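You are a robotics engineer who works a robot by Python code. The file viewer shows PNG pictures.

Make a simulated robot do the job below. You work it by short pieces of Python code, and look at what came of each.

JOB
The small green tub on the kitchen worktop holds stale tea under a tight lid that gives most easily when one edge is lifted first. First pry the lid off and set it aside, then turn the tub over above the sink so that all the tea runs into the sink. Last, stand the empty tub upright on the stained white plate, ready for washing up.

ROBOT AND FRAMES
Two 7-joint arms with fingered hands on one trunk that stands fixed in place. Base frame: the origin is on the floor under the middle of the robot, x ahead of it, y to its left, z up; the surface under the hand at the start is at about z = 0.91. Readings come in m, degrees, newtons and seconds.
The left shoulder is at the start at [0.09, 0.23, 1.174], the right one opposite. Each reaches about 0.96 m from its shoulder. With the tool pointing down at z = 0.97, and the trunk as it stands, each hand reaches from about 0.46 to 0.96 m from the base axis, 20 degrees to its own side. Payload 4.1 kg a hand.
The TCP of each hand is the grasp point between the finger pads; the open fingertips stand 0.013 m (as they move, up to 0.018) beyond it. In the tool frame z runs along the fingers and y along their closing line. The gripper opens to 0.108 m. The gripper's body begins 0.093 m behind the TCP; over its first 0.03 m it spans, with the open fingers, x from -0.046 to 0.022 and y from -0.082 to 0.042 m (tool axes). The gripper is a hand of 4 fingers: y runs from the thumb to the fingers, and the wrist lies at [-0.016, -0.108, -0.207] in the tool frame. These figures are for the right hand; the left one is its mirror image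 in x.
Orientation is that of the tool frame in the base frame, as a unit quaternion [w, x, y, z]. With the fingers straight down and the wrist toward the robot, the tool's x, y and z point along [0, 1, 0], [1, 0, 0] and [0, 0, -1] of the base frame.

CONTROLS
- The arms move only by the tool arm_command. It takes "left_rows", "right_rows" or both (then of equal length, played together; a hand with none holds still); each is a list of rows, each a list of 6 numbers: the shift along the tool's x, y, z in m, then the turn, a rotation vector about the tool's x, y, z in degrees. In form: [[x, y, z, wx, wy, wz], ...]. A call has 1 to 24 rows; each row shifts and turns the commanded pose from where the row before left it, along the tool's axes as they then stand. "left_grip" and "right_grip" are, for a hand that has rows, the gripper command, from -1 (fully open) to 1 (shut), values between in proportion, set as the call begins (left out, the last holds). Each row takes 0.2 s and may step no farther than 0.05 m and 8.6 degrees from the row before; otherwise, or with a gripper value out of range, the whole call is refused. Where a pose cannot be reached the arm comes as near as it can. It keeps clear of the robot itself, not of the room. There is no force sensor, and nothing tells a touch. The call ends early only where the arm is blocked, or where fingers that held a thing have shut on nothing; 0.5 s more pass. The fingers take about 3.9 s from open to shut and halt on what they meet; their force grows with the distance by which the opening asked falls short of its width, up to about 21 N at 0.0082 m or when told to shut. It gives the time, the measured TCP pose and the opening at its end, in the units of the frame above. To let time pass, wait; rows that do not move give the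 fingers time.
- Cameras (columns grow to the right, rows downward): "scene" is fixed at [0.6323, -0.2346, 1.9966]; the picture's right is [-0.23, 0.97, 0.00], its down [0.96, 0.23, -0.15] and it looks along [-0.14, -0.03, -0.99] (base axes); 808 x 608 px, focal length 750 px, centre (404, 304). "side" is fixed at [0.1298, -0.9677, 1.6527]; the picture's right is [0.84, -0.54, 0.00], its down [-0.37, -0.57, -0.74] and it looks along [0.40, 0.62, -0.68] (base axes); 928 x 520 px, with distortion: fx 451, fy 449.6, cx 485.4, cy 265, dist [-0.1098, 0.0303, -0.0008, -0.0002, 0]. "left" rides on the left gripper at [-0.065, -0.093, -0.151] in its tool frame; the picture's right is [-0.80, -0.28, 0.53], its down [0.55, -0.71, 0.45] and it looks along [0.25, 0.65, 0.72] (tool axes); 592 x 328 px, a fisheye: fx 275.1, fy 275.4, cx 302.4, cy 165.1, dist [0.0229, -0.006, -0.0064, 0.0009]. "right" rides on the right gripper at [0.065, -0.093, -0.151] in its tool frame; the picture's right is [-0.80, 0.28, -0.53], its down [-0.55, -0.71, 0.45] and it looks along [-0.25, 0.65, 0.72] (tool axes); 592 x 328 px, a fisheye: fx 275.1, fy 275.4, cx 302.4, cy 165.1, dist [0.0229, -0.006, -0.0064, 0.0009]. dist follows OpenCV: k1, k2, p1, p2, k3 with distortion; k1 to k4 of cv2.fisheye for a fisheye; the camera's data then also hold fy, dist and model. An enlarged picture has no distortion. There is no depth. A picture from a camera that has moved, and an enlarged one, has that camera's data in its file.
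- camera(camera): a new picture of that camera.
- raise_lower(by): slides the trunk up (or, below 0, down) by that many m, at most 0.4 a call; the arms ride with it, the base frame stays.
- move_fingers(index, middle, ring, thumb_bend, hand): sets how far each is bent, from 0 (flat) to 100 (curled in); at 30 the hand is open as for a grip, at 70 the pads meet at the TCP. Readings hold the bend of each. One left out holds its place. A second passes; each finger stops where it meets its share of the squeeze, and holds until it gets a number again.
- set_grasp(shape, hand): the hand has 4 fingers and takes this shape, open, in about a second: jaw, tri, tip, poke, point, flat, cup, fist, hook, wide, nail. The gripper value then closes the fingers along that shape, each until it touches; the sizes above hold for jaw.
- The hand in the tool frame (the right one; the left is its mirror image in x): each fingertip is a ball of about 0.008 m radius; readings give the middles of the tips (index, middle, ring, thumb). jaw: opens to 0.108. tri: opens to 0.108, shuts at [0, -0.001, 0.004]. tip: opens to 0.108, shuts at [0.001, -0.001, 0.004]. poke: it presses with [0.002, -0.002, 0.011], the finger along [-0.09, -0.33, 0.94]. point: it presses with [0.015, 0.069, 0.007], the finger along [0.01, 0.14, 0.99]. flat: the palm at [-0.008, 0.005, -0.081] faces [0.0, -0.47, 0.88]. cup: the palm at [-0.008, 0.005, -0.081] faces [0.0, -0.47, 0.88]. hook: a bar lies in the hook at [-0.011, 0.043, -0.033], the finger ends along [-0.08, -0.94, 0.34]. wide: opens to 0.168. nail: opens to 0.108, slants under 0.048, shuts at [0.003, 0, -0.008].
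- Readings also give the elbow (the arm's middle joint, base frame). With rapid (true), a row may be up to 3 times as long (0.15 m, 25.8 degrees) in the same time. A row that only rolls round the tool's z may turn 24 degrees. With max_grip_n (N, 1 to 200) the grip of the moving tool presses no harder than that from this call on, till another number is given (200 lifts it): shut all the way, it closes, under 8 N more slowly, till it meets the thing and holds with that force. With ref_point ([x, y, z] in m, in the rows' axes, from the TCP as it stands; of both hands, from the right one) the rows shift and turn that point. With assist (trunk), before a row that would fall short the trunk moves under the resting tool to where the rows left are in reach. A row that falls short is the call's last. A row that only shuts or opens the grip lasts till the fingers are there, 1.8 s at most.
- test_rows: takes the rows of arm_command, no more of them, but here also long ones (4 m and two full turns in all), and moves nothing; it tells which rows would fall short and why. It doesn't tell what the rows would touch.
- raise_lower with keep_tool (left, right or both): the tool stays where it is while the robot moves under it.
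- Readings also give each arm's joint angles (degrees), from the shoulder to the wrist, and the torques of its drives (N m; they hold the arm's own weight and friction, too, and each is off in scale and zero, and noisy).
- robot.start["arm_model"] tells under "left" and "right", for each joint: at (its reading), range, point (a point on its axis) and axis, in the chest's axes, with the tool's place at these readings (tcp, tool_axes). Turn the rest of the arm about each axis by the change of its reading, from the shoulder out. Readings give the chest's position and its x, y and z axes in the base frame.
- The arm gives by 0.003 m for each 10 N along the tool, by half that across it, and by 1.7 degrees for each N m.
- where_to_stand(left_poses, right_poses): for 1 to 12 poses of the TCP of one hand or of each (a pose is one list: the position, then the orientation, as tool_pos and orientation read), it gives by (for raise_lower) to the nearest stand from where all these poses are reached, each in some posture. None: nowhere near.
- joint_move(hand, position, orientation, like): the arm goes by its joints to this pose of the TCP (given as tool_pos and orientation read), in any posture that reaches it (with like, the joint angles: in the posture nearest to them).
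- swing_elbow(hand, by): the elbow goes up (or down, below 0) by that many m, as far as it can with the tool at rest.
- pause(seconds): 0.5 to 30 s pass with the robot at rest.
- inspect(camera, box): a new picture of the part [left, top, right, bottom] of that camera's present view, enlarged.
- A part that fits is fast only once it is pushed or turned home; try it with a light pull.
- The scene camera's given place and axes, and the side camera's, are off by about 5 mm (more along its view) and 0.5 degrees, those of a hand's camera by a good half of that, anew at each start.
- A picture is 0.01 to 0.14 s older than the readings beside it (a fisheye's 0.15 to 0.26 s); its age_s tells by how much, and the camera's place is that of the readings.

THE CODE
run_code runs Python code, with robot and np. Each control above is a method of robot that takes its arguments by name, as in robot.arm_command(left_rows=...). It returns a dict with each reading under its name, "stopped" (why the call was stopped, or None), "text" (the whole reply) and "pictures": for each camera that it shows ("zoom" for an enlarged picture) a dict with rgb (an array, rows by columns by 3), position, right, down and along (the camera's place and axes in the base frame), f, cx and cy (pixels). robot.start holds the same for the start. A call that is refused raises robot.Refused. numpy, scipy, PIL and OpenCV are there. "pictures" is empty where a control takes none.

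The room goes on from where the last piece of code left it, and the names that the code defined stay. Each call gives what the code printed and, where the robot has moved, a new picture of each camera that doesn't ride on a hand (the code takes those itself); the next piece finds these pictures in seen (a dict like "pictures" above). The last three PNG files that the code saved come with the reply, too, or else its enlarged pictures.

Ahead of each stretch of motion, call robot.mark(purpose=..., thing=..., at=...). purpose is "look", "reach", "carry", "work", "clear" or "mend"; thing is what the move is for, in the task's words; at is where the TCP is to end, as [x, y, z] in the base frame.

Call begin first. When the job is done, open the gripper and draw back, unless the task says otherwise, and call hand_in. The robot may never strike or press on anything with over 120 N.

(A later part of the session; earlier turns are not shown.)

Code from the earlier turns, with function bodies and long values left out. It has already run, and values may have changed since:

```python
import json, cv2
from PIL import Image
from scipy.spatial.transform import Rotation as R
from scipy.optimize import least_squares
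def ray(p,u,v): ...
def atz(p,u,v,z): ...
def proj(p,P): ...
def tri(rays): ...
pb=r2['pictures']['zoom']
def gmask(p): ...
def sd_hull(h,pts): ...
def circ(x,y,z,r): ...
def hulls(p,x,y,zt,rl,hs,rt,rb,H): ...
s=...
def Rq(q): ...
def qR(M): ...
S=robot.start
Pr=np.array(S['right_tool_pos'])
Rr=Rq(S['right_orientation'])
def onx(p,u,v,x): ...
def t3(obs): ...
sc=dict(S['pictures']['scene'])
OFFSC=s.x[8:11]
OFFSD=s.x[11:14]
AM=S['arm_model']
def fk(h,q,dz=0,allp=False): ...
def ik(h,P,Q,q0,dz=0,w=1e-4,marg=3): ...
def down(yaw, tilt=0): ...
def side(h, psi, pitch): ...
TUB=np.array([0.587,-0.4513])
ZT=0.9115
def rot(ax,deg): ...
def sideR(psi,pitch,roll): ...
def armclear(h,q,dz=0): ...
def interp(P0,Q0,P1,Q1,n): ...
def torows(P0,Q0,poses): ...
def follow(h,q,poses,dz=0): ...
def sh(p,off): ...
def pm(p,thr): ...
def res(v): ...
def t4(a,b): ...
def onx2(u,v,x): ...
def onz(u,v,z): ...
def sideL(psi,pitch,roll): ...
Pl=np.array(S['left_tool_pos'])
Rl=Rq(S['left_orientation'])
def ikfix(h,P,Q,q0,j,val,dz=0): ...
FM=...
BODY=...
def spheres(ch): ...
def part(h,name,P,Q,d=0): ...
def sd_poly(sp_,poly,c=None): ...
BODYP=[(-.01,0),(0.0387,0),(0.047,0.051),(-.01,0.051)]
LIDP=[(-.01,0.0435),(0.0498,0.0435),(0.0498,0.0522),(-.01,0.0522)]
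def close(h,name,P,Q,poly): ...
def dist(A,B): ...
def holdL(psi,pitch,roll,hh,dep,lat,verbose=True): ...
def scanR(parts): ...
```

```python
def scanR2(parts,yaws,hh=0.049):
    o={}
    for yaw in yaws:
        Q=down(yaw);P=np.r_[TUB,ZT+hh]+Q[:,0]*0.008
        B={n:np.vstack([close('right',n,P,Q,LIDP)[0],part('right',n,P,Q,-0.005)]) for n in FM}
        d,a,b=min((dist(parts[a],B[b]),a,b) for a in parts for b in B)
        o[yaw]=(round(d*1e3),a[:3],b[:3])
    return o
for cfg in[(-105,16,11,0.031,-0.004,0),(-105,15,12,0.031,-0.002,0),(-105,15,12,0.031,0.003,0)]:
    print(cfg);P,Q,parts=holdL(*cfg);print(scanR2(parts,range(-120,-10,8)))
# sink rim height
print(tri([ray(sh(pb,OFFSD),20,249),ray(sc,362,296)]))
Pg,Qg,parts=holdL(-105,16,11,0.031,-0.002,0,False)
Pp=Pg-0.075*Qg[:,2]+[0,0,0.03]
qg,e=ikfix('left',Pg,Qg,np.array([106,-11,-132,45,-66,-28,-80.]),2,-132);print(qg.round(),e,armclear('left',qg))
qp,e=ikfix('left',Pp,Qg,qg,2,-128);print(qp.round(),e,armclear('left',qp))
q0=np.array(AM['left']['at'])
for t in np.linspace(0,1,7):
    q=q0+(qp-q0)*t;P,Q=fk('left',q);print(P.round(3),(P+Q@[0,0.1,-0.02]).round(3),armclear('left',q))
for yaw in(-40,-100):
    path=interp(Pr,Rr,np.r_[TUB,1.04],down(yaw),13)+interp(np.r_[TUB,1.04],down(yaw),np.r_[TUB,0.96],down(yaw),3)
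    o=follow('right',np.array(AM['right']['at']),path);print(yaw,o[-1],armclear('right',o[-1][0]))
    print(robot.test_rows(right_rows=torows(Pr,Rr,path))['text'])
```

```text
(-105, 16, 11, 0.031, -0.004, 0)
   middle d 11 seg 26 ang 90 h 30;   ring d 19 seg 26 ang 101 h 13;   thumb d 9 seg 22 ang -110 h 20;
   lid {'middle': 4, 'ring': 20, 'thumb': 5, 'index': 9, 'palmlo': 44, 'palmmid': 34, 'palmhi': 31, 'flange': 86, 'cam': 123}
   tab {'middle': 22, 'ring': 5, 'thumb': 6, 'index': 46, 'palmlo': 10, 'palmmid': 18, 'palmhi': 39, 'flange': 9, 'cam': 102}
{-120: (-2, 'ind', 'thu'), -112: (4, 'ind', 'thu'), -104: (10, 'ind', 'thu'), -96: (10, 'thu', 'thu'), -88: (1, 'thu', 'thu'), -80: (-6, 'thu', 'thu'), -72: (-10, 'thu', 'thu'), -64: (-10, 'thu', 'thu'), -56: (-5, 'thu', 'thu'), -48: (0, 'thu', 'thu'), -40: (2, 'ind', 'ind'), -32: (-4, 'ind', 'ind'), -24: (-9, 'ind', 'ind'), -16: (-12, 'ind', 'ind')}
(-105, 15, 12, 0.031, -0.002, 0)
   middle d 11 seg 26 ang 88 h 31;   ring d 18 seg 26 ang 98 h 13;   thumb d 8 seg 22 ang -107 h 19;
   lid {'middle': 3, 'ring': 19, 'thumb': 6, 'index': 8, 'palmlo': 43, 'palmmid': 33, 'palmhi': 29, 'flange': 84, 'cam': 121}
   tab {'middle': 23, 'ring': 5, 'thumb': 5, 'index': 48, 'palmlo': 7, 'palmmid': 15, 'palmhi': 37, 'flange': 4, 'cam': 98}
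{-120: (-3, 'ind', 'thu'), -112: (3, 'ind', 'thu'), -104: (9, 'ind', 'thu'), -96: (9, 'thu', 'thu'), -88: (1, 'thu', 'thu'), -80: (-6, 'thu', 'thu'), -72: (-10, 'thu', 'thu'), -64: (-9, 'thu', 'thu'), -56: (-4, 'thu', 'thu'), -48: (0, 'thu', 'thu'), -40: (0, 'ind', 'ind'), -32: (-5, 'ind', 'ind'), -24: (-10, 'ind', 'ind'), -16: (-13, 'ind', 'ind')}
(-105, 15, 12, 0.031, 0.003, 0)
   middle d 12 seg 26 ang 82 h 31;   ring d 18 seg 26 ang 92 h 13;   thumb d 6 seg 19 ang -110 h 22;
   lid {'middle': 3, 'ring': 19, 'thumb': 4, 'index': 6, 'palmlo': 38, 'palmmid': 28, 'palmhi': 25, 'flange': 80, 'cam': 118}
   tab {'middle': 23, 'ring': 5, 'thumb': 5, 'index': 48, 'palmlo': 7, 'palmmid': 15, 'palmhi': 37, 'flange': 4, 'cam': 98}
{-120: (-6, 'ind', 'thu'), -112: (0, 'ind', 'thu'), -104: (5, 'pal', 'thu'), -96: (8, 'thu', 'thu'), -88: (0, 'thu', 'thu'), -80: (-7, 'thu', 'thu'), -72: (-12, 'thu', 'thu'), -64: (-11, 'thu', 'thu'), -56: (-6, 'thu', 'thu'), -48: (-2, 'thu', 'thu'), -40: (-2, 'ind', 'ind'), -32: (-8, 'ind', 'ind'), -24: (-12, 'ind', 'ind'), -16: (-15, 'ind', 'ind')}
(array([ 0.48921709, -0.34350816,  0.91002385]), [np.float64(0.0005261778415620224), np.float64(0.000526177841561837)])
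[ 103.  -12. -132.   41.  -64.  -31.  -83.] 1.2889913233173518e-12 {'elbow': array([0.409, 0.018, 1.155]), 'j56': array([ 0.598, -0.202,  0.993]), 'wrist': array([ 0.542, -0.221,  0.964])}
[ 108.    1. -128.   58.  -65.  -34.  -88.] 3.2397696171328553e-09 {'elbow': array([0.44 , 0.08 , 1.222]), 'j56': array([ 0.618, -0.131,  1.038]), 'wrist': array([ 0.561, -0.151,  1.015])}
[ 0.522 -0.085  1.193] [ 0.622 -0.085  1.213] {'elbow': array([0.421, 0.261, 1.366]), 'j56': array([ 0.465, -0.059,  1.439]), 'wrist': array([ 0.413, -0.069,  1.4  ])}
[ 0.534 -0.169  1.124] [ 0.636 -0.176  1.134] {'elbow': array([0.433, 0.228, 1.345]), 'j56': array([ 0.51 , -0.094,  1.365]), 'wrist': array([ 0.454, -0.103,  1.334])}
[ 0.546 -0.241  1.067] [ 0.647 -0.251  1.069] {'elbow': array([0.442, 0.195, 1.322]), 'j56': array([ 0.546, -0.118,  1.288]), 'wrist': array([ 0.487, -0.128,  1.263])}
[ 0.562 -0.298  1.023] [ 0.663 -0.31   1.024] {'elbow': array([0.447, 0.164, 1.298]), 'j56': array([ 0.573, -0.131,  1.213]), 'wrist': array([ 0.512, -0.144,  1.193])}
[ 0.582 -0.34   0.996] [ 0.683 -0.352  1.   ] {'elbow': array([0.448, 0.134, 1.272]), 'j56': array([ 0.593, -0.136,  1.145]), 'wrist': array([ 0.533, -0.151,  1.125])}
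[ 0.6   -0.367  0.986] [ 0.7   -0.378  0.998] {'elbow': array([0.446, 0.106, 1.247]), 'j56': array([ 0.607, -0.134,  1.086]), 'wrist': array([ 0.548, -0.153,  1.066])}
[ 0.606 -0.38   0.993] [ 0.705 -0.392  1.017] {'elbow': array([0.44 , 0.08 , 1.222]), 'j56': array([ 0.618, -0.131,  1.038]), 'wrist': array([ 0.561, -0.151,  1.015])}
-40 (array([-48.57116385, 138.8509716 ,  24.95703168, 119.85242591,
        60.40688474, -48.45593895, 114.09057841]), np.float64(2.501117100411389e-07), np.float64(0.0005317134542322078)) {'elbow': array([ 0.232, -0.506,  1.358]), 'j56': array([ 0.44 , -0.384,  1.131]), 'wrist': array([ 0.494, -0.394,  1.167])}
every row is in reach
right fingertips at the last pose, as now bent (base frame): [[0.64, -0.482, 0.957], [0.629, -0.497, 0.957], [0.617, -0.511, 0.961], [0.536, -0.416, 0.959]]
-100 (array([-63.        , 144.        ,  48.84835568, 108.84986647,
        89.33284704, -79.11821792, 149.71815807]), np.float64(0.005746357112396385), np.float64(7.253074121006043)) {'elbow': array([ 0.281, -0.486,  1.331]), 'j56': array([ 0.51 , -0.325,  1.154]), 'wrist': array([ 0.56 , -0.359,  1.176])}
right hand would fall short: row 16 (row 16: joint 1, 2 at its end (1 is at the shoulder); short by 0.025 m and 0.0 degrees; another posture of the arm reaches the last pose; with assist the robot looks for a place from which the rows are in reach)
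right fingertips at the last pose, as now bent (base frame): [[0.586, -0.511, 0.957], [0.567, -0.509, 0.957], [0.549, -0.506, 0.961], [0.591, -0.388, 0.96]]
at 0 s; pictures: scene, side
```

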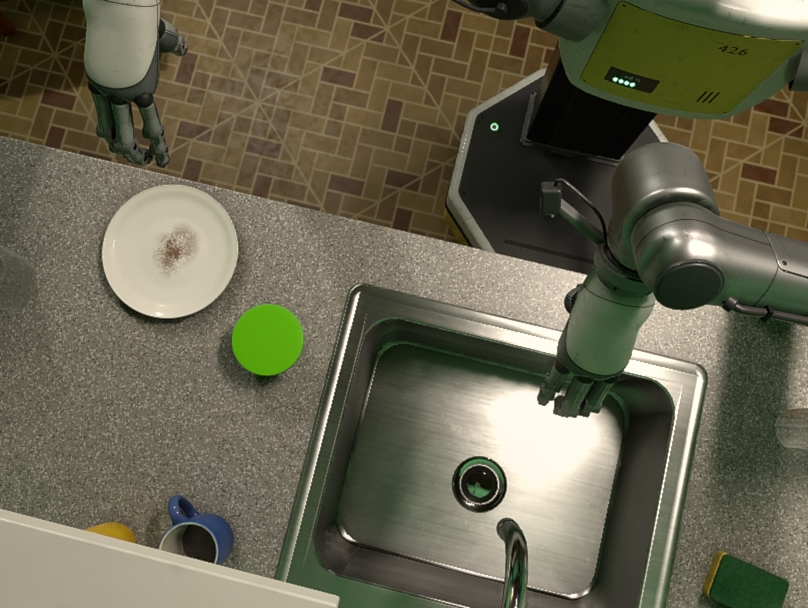

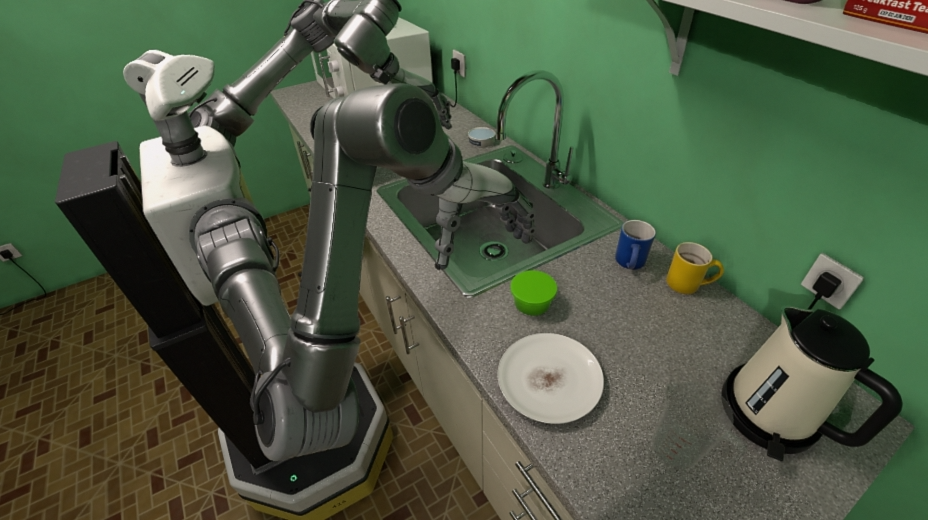

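```python
BODY['flatindex']=[((0.011,0.028,-0.083),.0105),((0.015,0.066,-0.055),.009),((0.018,0.102,-0.022),.008)]
for cfg in[(-105,18,10,0.030,-0.004,0),(-105,18,9,0.0305,-0.008,0),(-105,17,9,0.0305,0.0,0)]:
    print(cfg);P,Q,parts=holdL(*cfg);parts.pop('index');print(scanR2(parts,range(-50,0,5)))
rr=robot.inspect(camera='right',box=[110,120,190,185])['pictures']['zoom']
Image.fromarray(rr['rgb']).save('a.png')
rl=robot.inspect(camera='side',box=[440,265,510,305])['pictures']['zoom']
Image.fromarray(rl['rgb']).save('b.png')
```

```text
(-105, 18, 10, 0.03, -0.004, 0)
   middle d 12 seg 26 ang 91 h 28;   ring d 19 seg 26 ang 102 h 11;   thumb d 9 seg 22 ang -110 h 20;
   lid {'middle': 5, 'ring': 21, 'thumb': 4, 'index': 8, 'palmlo': 44, 'palmmid': 34, 'palmhi': 31, 'flange': 85, 'cam': 122, 'flatindex': 23}
   tab {'middle': 20, 'ring': 3, 'thumb': 6, 'index': 43, 'palmlo': 15, 'palmmid': 23, 'palmhi': 44, 'flange': 17, 'cam': 107, 'flatindex': 60}
{-50: (-3, 'thu', 'thu'), -45: (0, 'thu', 'thu'), -40: (3, 'thu', 'thu'), -35: (3, 'mid', 'ind'), -30: (0, 'mid', 'ind'), -25: (-3, 'mid', 'ind'), -20: (-5, 'mid', 'ind'), -15: (-7, 'mid', 'ind'), -10: (-8, 'mid', 'ind'), -5: (-10, 'mid', 'ind')}
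(-105, 18, 9, 0.0305, -0.008, 0)
   middle d 12 seg 26 ang 95 h 27;   ring d 20 seg 26 ang 107 h 11;   thumb d 11 seg 24 ang -108 h 19;
   lid {'middle': 6, 'ring': 22, 'thumb': 5, 'index': 10, 'palmlo': 48, 'palmmid': 38, 'palmhi': 34, 'flange': 89, 'cam': 125, 'flatindex': 26}
   tab {'middle': 19, 'ring': 3, 'thumb': 8, 'index': 43, 'palmlo': 16, 'palmmid': 24, 'palmhi': 45, 'flange': 19, 'cam': 109, 'flatindex': 60}
{-50: (-2, 'thu', 'thu'), -45: (1, 'thu', 'thu'), -40: (4, 'thu', 'thu'), -35: (5, 'mid', 'ind'), -30: (3, 'mid', 'ind'), -25: (0, 'mid', 'ind'), -20: (-3, 'mid', 'ind'), -15: (-5, 'mid', 'ind'), -10: (-6, 'mid', 'ind'), -5: (-9, 'mid', 'ind')}
(-105, 17, 9, 0.0305, 0.0, 0)
   middle d 12 seg 26 ang 86 h 27;   ring d 18 seg 26 ang 97 h 11;   thumb d 8 seg 20 ang -110 h 24;
   lid {'middle': 5, 'ring': 21, 'thumb': 3, 'index': 7, 'palmlo': 40, 'palmmid': 30, 'palmhi': 27, 'flange': 82, 'cam': 120, 'flatindex': 21}
   tab {'middle': 19, 'ring': 3, 'thumb': 7, 'index': 43, 'palmlo': 13, 'palmmid': 21, 'palmhi': 43, 'flange': 16, 'cam': 107, 'flatindex': 59}
{-50: (-5, 'thu', 'thu'), -45: (-2, 'thu', 'thu'), -40: (1, 'thu', 'thu'), -35: (1, 'mid', 'ind'), -30: (-1, 'mid', 'ind'), -25: (-4, 'mid', 'ind'), -20: (-6, 'mid', 'ind'), -15: (-7, 'mid', 'ind'), -10: (-8, 'mid', 'ind'), -5: (-10, 'mid', 'ind')}
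at 0 s; pictures: a.png, b.png
```

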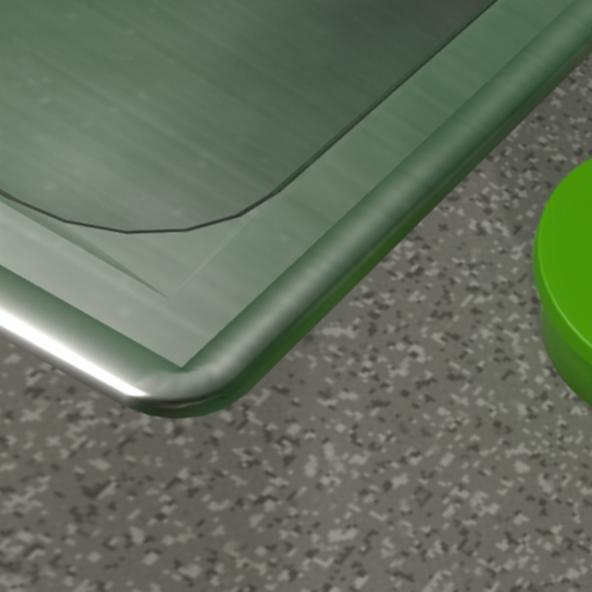

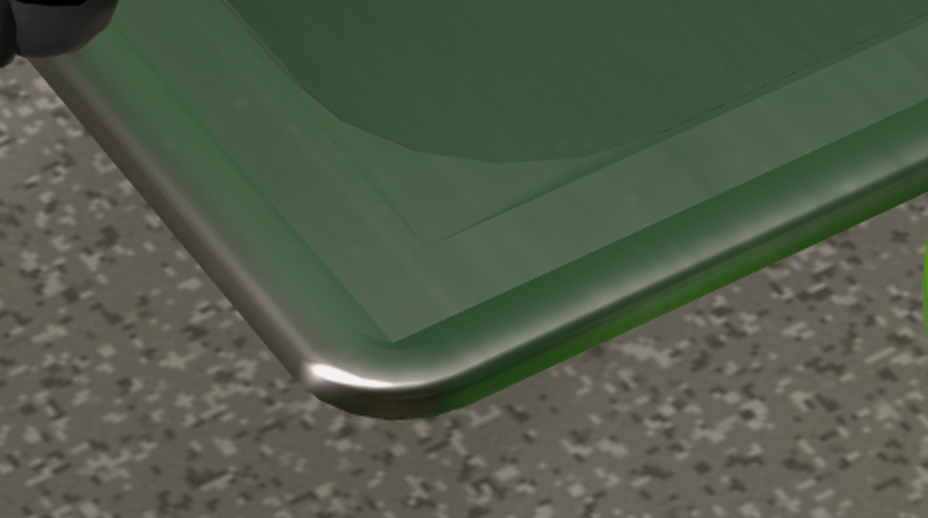

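```python
Pg,Qg,parts=holdL(-105,18,9,0.031,-0.006,0,False)
Pp=Pg-0.07*Qg[:,2]+[0,0,0.025]
qp,e=ikfix('left',Pp,Qg,qp,2,-130);print(qp.round(),e,Pp)
robot.mark(purpose='reach',thing='green tub',at=[float(v) for v in Pg])
r=robot.move_fingers(hand='left',index=3,middle=27,ring=28,thumb_bend=27);print(r['text'])
r=robot.joint_move(hand='left',position=[float(v) for v in Pp],orientation=qR(Qg),like=[float(v) for v in qp]);print(r['text'])
last=r
print(armclear('left',r['left_joint angles']))
```

```text
[ 110.    0. -130.   59.  -64.  -33.  -85.] 4.494491226564906e-10 [ 0.60578352 -0.38119894  0.98913119]
t: 1.9
left_tool_pos: [0.5244, -0.0872, 1.1937]
left_orientation: [-0.001, 0.707, 0.707, 0.0]
left_finger_gap: 0.1226
left_shape: fingers
left_bend: [22.0, 27.0, 28.0, 25.0]
left_fingertips: [[-0.0086, 0.0731, -0.0008], [0.0106, 0.067, 0.0038], [0.0282, 0.0648, -0.0012], [0.0078, -0.0647, 0.0007]]
left_joint angles: [116.0, 34.6, -67.1, 91.8, -97.1, 96.2, -98.3]
left_joint torques: [21.18, 7.93, 10.17, -4.18, 0.11, 0.22, -0.19]
left_elbow: [0.4185, 0.2619, 1.3679]
right_tool_pos: [0.3796, -0.5568, 1.2515]
right_orientation: [-0.001, 0.707, 0.707, 0.0]
right_finger_gap: 0.1077
right_shape: jaw
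right_bend: [30.0, 30.0, 30.0, 30.0]
right_fingertips: [[0.0092, 0.0605, 0.0039], [-0.0096, 0.0617, 0.0041], [-0.0273, 0.062, 0.0003], [-0.0063, -0.0614, 0.0022]]
right_joint angles: [2.3, 89.9, 58.1, 114.6, 99.6, -111.2, 26.8]
right_joint torques: [4.18, 20.62, 4.73, -0.29, -0.66, 1.12, 0.1]
right_elbow: [0.0919, -0.6226, 1.1718]
trunk travel left (down, up): [-0.651, 0.289]
chest position: [0.0033, -0.0018, 1.1431]
chest axes: [[1.0, 0.0, -0.0029], [0.0, 1.0, 0.0024], [0.0029, -0.0024, 1.0]]
t: 4.9
left_tool_pos: [0.6066, -0.3816, 0.989]
left_orientation: [0.394, 0.678, 0.442, -0.436]
left_finger_gap: 0.1485
left_shape: fingers
left_bend: [5.0, 27.0, 28.0, 21.0]
left_fingertips: [[-0.0121, 0.0971, -0.0176], [0.0106, 0.067, 0.0038], [0.0282, 0.0648, -0.0012], [0.0078, -0.0647, 0.0007]]
left_joint angles: [108.6, 2.3, -126.5, 60.5, -64.2, -31.2, -89.5]
left_joint torques: [24.03, 11.35, 6.75, -5.72, 0.98, -0.79, -0.3]
left_elbow: [0.443, 0.0861, 1.2302]
right_tool_pos: [0.3796, -0.5566, 1.2516]
right_orientation: [-0.001, 0.707, 0.707, 0.0]
right_finger_gap: 0.1077
right_shape: jaw
right_bend: [30.0, 30.0, 30.0, 30.0]
right_fingertips: [[0.0092, 0.0605, 0.0039], [-0.0096, 0.0617, 0.0041], [-0.0273, 0.062, 0.0003], [-0.0063, -0.0614, 0.0022]]
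right_joint angles: [2.3, 90.0, 58.1, 114.7, 99.7, -111.2, 27.0]
right_joint torques: [4.18, 19.72, 4.32, -0.6, -0.62, 0.88, -0.03]
right_elbow: [0.0919, -0.6226, 1.1718]
trunk travel left (down, up): [-0.651, 0.289]
chest position: [0.0037, -0.0036, 1.144]
chest axes: [[1.0, 0.0, -0.0033], [0.0, 1.0, 0.003], [0.0033, -0.003, 1.0]]
{'elbow': array([0.441, 0.085, 1.228]), 'j56': array([ 0.613, -0.13 ,  1.044]), 'wrist': array([ 0.555, -0.15 ,  1.023])}
at 5 s; pictures: scene, side
```

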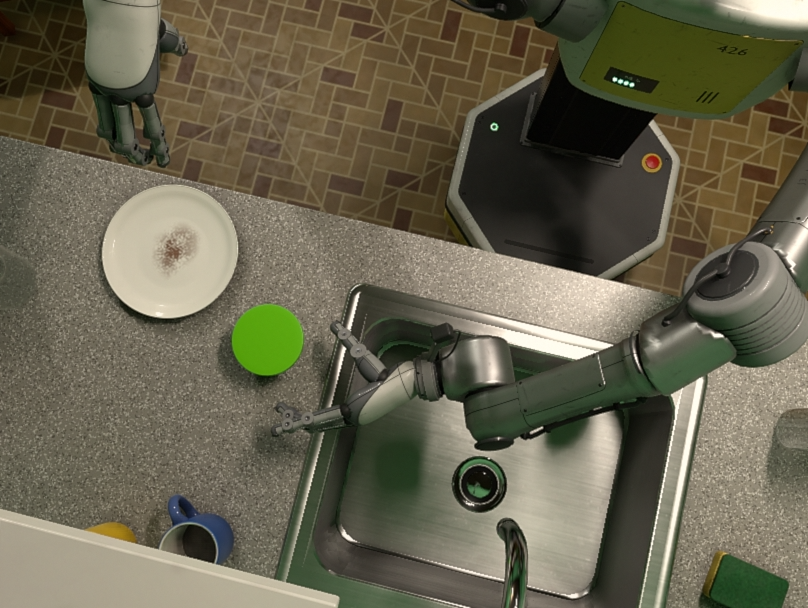

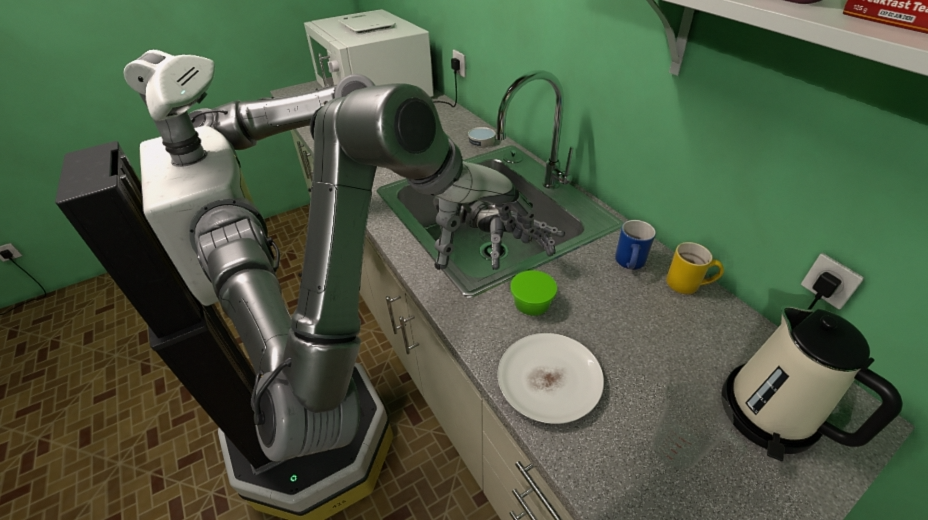

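```python
def pose(h,r=None):
    r=r or last;return np.array(r[h+'_tool_pos']),Rq(r[h+'_orientation'])
def wtips(h,r=None):
    r=r or last;P,Q=pose(h,r);return P+np.array(r[h+'_fingertips'])@Q.T
TM=s.x[:8].copy()
def overlay(p,name=None,tm=None,hands=('left','right'),k=1):
    tm=TM if tm is None else tm
    im=cv2.resize(p['rgb'],None,fx=k,fy=k,interpolation=cv2.INTER_CUBIC)
    if tm is not False:
      for h in hulls(p,*tm):
        for u,v in h[::2]: cv2.circle(im,(int(round(u*k)),int(round(v*k))),1,(255,0,0),-1)
    for h in hands:
        for t in wtips(h):
            d=t-p['position']
            if d@p['along']<0.01: continue
            u,v=proj(p,t)[0];e=np.cross(d,p['along']);e/=np.linalg.norm(e);rad=np.linalg.norm(proj(p,t+0.008*e)[0]-[u,v])
            if abs(u)<5000 and abs(v)<5000: cv2.circle(im,(int(round(u*k)),int(round(v*k))),int(round(rad*k)),(255,255,0),1)
    if name:Image.fromarray(im).save(name)
    return im
z1=robot.inspect(camera='side',box=[470,215,580,325])['pictures']['zoom']
z2=robot.inspect(camera='scene',box=[220,290,400,450])['pictures']['zoom']
z3=robot.camera(camera='left')['pictures']['left']
overlay(sh(z1,OFFSD),'a.png');overlay(sh(z2,OFFSC),'b.png');overlay(z3,'c.png',k=2)
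```

```text
at 5 s; pictures: a.png, b.png, c.png
```

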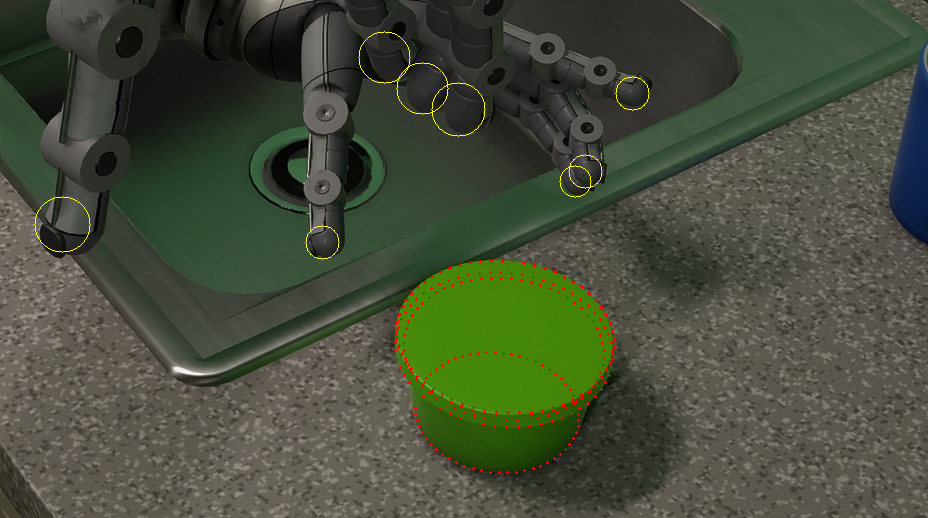

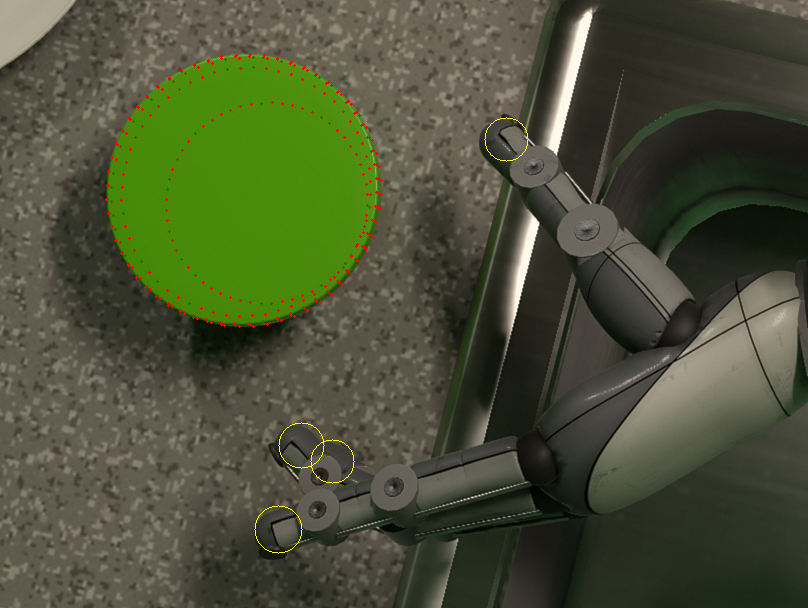

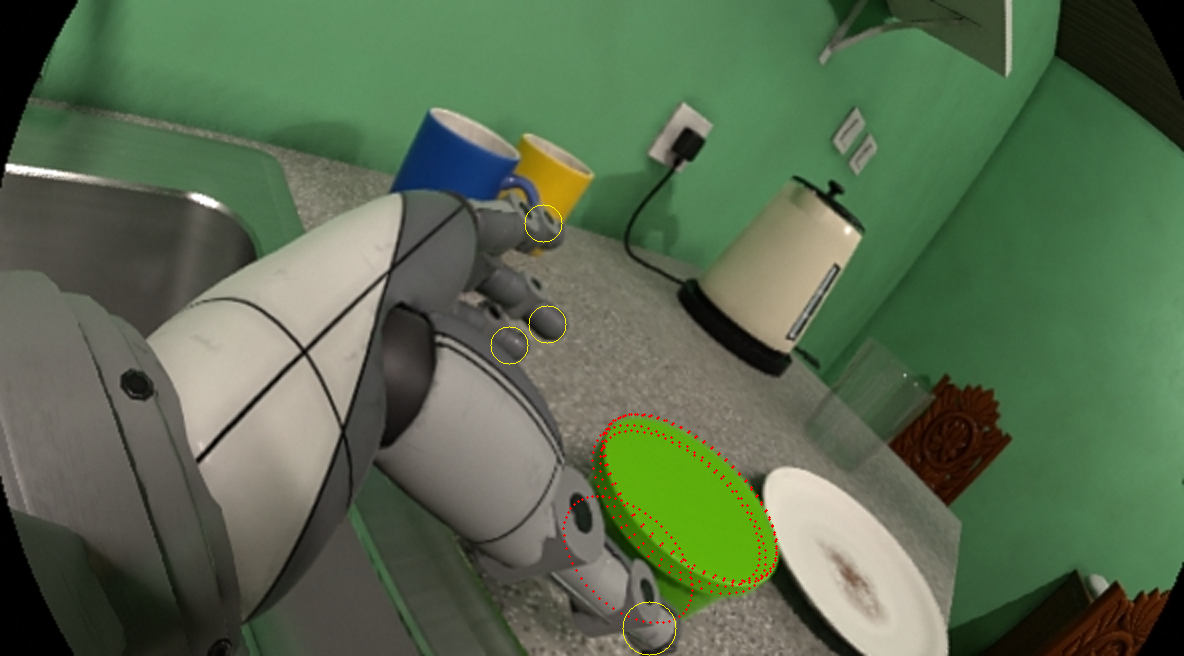

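```python
Z2=sh(z2,OFFSC)
def toolpt(p,h,u,v,x):
    P,Q=pose(h);o,d=ray(p,u,v);o=Q.T@(o-P);d=Q.T@d;return (o+d*(x-o[0])/d[0]).round(4)
print([toolpt(Z2,'left',*a) for a in[(504,141,0.008),(532,167,-0.005),(587,229,-0.012),(678,325,-0.008),(537,457,-0.011),(393,486,-0.02),(317,510,-0.02)]])
z4=robot.inspect(camera='left',box=[235,140,405,328])['pictures']['zoom']
overlay(z4,'a.png',k=2)
```

```text
[array([ 0.008 , -0.0635,  0.001 ]), array([-0.005 , -0.0568, -0.0204]), array([-0.012 , -0.0445, -0.0546]), array([-0.008 , -0.0303, -0.101 ]), array([-0.011 ,  0.0329, -0.0839]), array([-0.02  ,  0.0661, -0.0487]), array([-0.02  ,  0.0857, -0.0297])]
at 5 s; pictures: a.png
```

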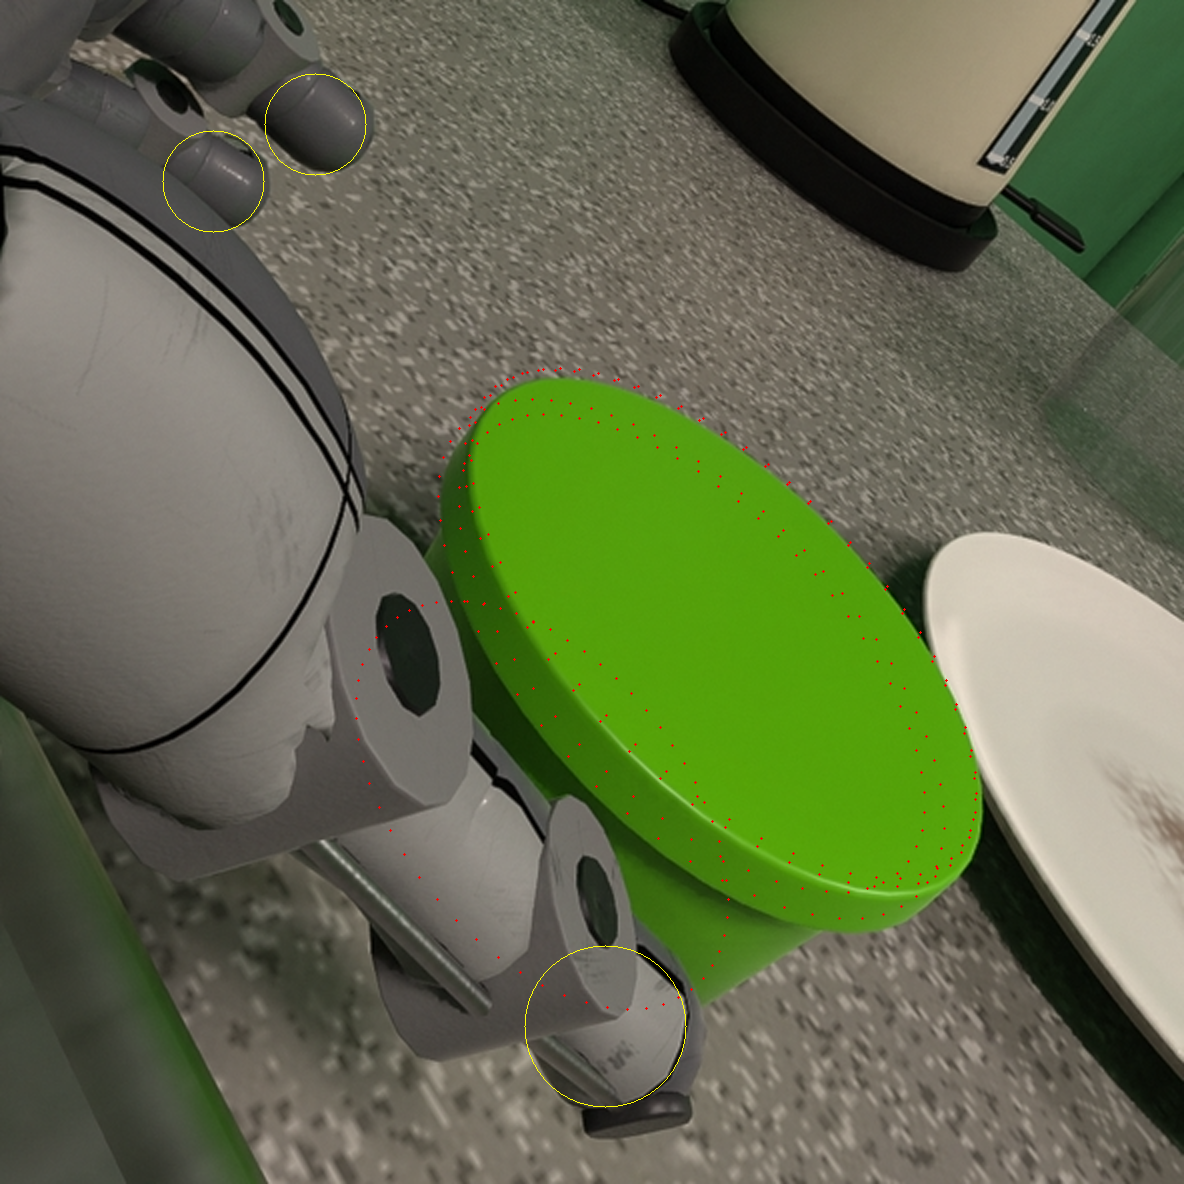

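```python
def smooth(n): t=np.arange(1,n+1)/n;return 0.5*t+0.5*(3*t**2-2*t**3)
def bez(ctrl,Q0,Q1,n,rend=1.0,rstart=0.0):
    from math import comb
    ctrl=np.array(ctrl);k=len(ctrl)-1;rv=R.from_matrix(Q0.T@Q1).as_rotvec();o=[]
    for t in smooth(n):
        P=sum(comb(k,i)*t**i*(1-t)**(k-i)*ctrl[i] for i in range(k+1))
        o.append((P,Q0@R.from_rotvec(rv*np.clip((t-rstart)/(rend-rstart),0,1)).as_matrix()))
    return o
def brief(r):
    print('t',r['t'],'stopped',r['stopped'])
    for h in('left','right'):
        print(h,r[h+'_tool_pos'],r[h+'_orientation'],'gap',r[h+'_finger_gap'],r[h+'_shape'],r[h+'_bend'],'\n   tips',r[h+'_fingertips'],'\n   q',r[h+'_joint angles'],'tq',r[h+'_joint torques'],'elb',r[h+'_elbow'])
    print('chest',r['chest position'])
TUB=np.array([0.5865,-0.4513]);ZT=0.9112;TM[:3]=[*TUB,0.964]
Pg,Qg,parts=holdL(-105,18,9,0.031,-0.006,0,False)
YAW=-36;QL=down(YAW);PLID=np.r_[TUB,ZT+0.050]+QL[:,0]*0.008
robot.mark(purpose='reach',thing='green tub and its lid',at=[float(v) for v in PLID])
last=robot.move_fingers(hand='right',index=27,middle=27,ring=28,thumb_bend=27)
P0,Q0=pose('left');P1,Q1=pose('right')
n=11
lp=bez([P0,Pg-0.045*Qg[:,2],Pg],Q0,Qg,n)
rp=bez([P1,PLID+[0,0,0.17],PLID+[0,0,0.05]],Q1,QL,n,0.85)
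lr=torows(P0,Q0,lp);rr_=torows(P1,Q1,rp)
print(max(np.linalg.norm(x[:3]) for x in rr_))
t=robot.test_rows(left_rows=lr,right_rows=rr_);print(t['text'])
if 'every row' in t['text']:
    last=robot.arm_command(left_rows=lr,right_rows=rr_);brief(last);print(Pg,armclear('left',last['left_joint angles']))
```

```text
0.043960653309165515
every row is in reach
left fingertips at the last pose, as now bent (base frame): [[0.684, -0.457, 0.976], [0.651, -0.467, 0.942], [0.655, -0.457, 0.926], [0.528, -0.424, 0.925]]
right fingertips at the last pose, as now bent (base frame): [[0.651, -0.476, 1.011], [0.64, -0.492, 1.009], [0.628, -0.505, 1.014], [0.535, -0.413, 1.011]]
t 10.2 stopped None
left [0.5876, -0.4437, 0.9432] [0.391, 0.68, 0.439, -0.438] gap 0.1524 fingers [3.0, 27.0, 28.0, 20.0] 
   tips [[-0.0128, 0.1007, -0.0227], [0.0106, 0.067, 0.0038], [0.0282, 0.0648, -0.0012], [0.0078, -0.0647, 0.0007]] 
   q [95.1, -5.6, -109.6, 45.0, -81.7, -19.0, -91.4] tq [23.47, 8.16, 8.21, -3.37, 0.86, -0.95, -0.26] elb [0.4336, 0.0589, 1.1351]
right [0.5923, -0.4445, 1.0135] [-0.001, 0.891, 0.455, 0.0] gap 0.116 fingers [28.0, 27.0, 28.0, 26.0] 
   tips [[0.009, 0.0664, 0.0023], [-0.0094, 0.0669, 0.0039], [-0.0282, 0.0648, 0.0007], [-0.0087, -0.0636, 0.0004]] 
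   q [-40.4, 136.1, 26.1, 121.0, 68.2, -51.1, 103.1] tq [12.07, 6.16, 5.48, -2.38, -0.92, -0.14, 0.13] elb [0.2055, -0.5095, 1.3739]
chest [0.0049, -0.0033, 1.145]
[ 0.58805291 -0.44550445  0.9422    ] {'elbow': array([0.433, 0.059, 1.133]), 'j56': array([ 0.597, -0.194,  0.996]), 'wrist': array([ 0.538, -0.214,  0.977])}
at 10 s; pictures: scene, side
```

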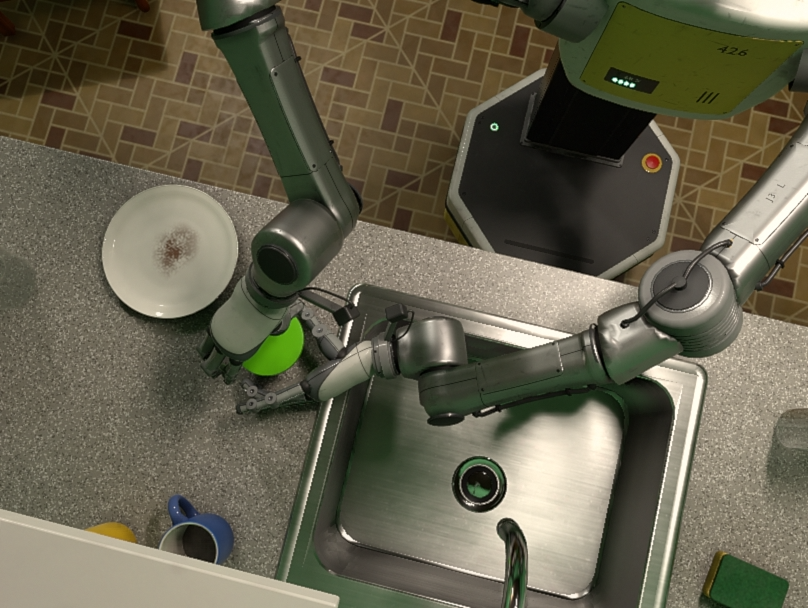

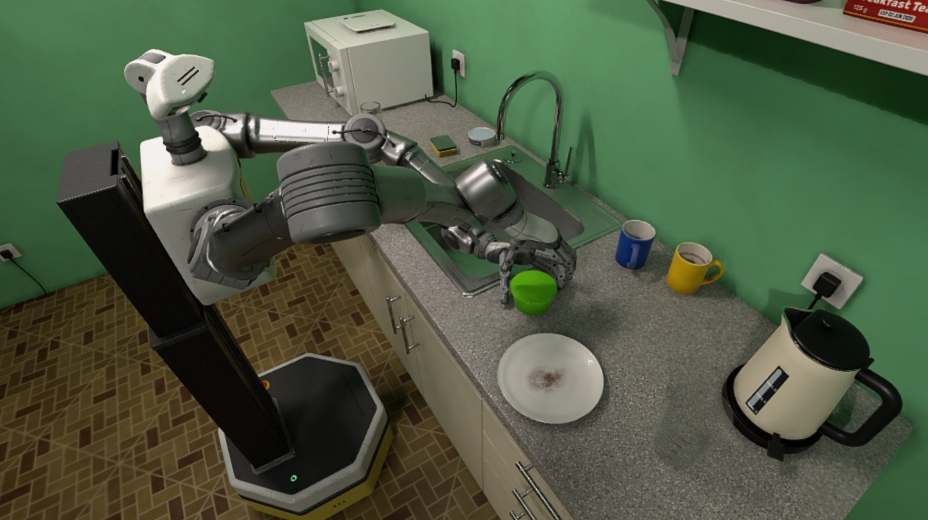

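```python
def look(ov=True,sb=[485,240,590,335],lb=[215,130,400,328],rb=[190,130,400,328]):
    global V1,V2,V3
    V1=sh(robot.inspect(camera='side',box=sb)['pictures']['zoom'],OFFSD)
    V2=robot.inspect(camera='left',box=lb)['pictures']['zoom']
    V3=robot.inspect(camera='right',box=rb)['pictures']['zoom']
    kw={} if ov else dict(tm=False,hands=())
    overlay(V1,'a.png',**kw);overlay(V2,'b.png',k=1.5,**kw);overlay(V3,'c.png',k=1.5,**kw)
look();print(wtips('left'),wtips('right'))
```

```text
[[ 0.6850042  -0.45723969  0.97709276]
 [ 0.65204671 -0.4651664   0.94192926]
 [ 0.6553027  -0.45542464  0.92662904]
 [ 0.52842453 -0.42238372  0.92613248]] [[ 0.65136383 -0.47613709  1.01108997]
 [ 0.64097903 -0.49133279  1.00947235]
 [ 0.62825787 -0.50533662  1.01265899]
 [ 0.53567782 -0.41425679  1.01320532]]
at 10 s; pictures: a.png, b.png, c.png
```

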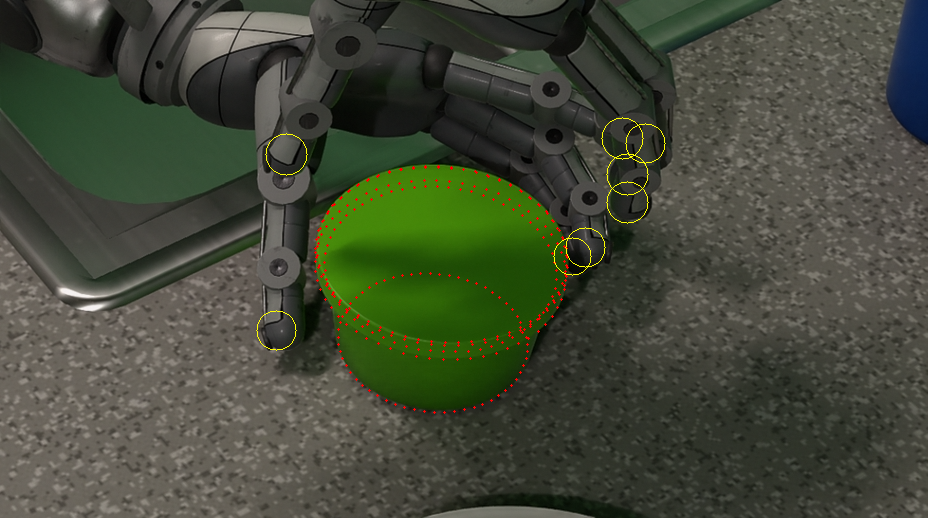

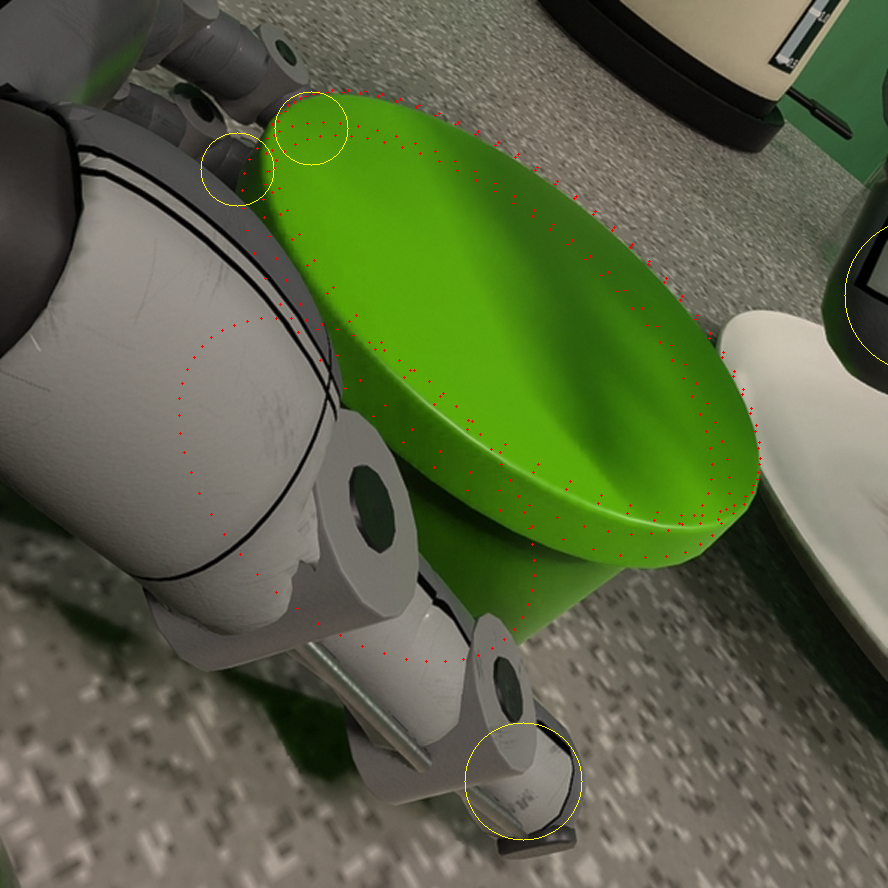

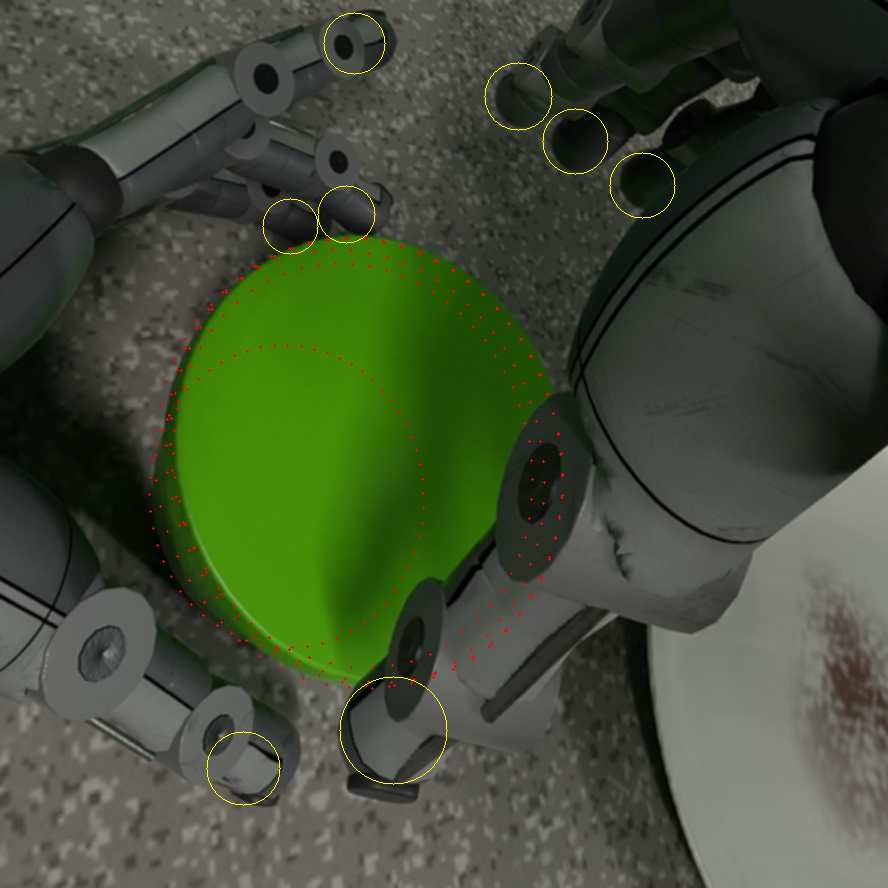

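```python
Pg,Qg,parts=holdL(-105,18,9,0.0303,-0.0035,0,False)
robot.mark(purpose='reach',thing='green tub',at=[float(v) for v in Pg])
P0,Q0=pose('left')
last=robot.arm_command(left_rows=torows(P0,Q0,[(Pg,Qg)]))
last=robot.move_fingers(hand='left',middle=62,ring=62,thumb_bend=62);brief(last)
```

```text
t 12.2 stopped None
left [0.5876, -0.4482, 0.9429] [0.396, 0.677, 0.441, -0.438] gap 0.1419 fingers [3.0, 43.0, 47.0, 31.0] 
   tips [[-0.0128, 0.1007, -0.0227], [0.0088, 0.044, 0.006], [0.028, 0.0379, 0.0016], [0.0057, -0.0534, 0.0041]] 
   q [94.0, -6.2, -107.9, 44.0, -82.0, -18.3, -92.8] tq [23.64, 6.75, 7.2, -2.67, 0.68, -0.53, -0.34] elb [0.4316, 0.0561, 1.1285]
right [0.5922, -0.4444, 1.0136] [-0.001, 0.891, 0.455, 0.0] gap 0.116 fingers [28.0, 27.0, 28.0, 26.0] 
   tips [[0.009, 0.0664, 0.0023], [-0.0094, 0.0669, 0.0039], [-0.0282, 0.0648, 0.0007], [-0.0087, -0.0636, 0.0004]] 
   q [-40.3, 136.1, 26.1, 121.0, 68.4, -51.1, 102.9] tq [10.76, 6.57, 6.1, -3.51, -0.88, -0.19, 0.08] elb [0.2053, -0.5131, 1.3742]
chest [0.0055, -0.0023, 1.1438]
at 12 s; pictures: scene, side
```

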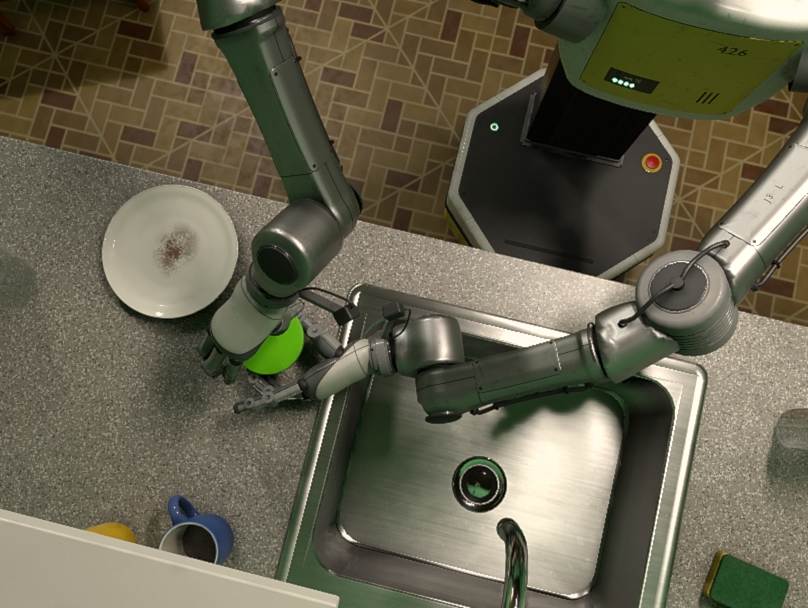

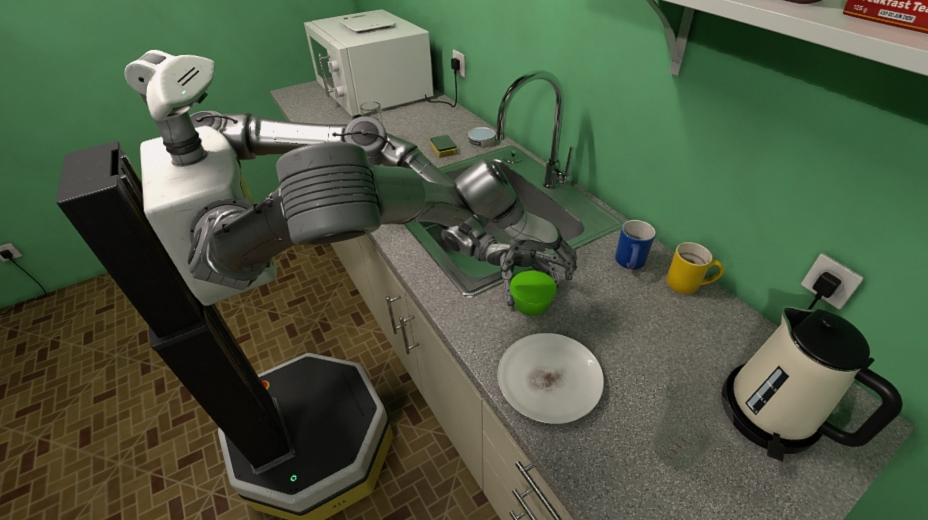

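```python
look();print(wtips('left'),wtips('right'))
```

```text
[[ 0.68512336 -0.46054071  0.97690767]
 [ 0.6296256  -0.46465943  0.93938201]
 [ 0.62933354 -0.45398879  0.92173939]
 [ 0.53756819 -0.434616    0.92830025]] [[ 0.65126383 -0.47603709  1.01118997]
 [ 0.64087903 -0.49123279  1.00957235]
 [ 0.62815787 -0.50523662  1.01275899]
 [ 0.53557782 -0.41415679  1.01330532]]
at 12 s; pictures: a.png, b.png, c.png
```

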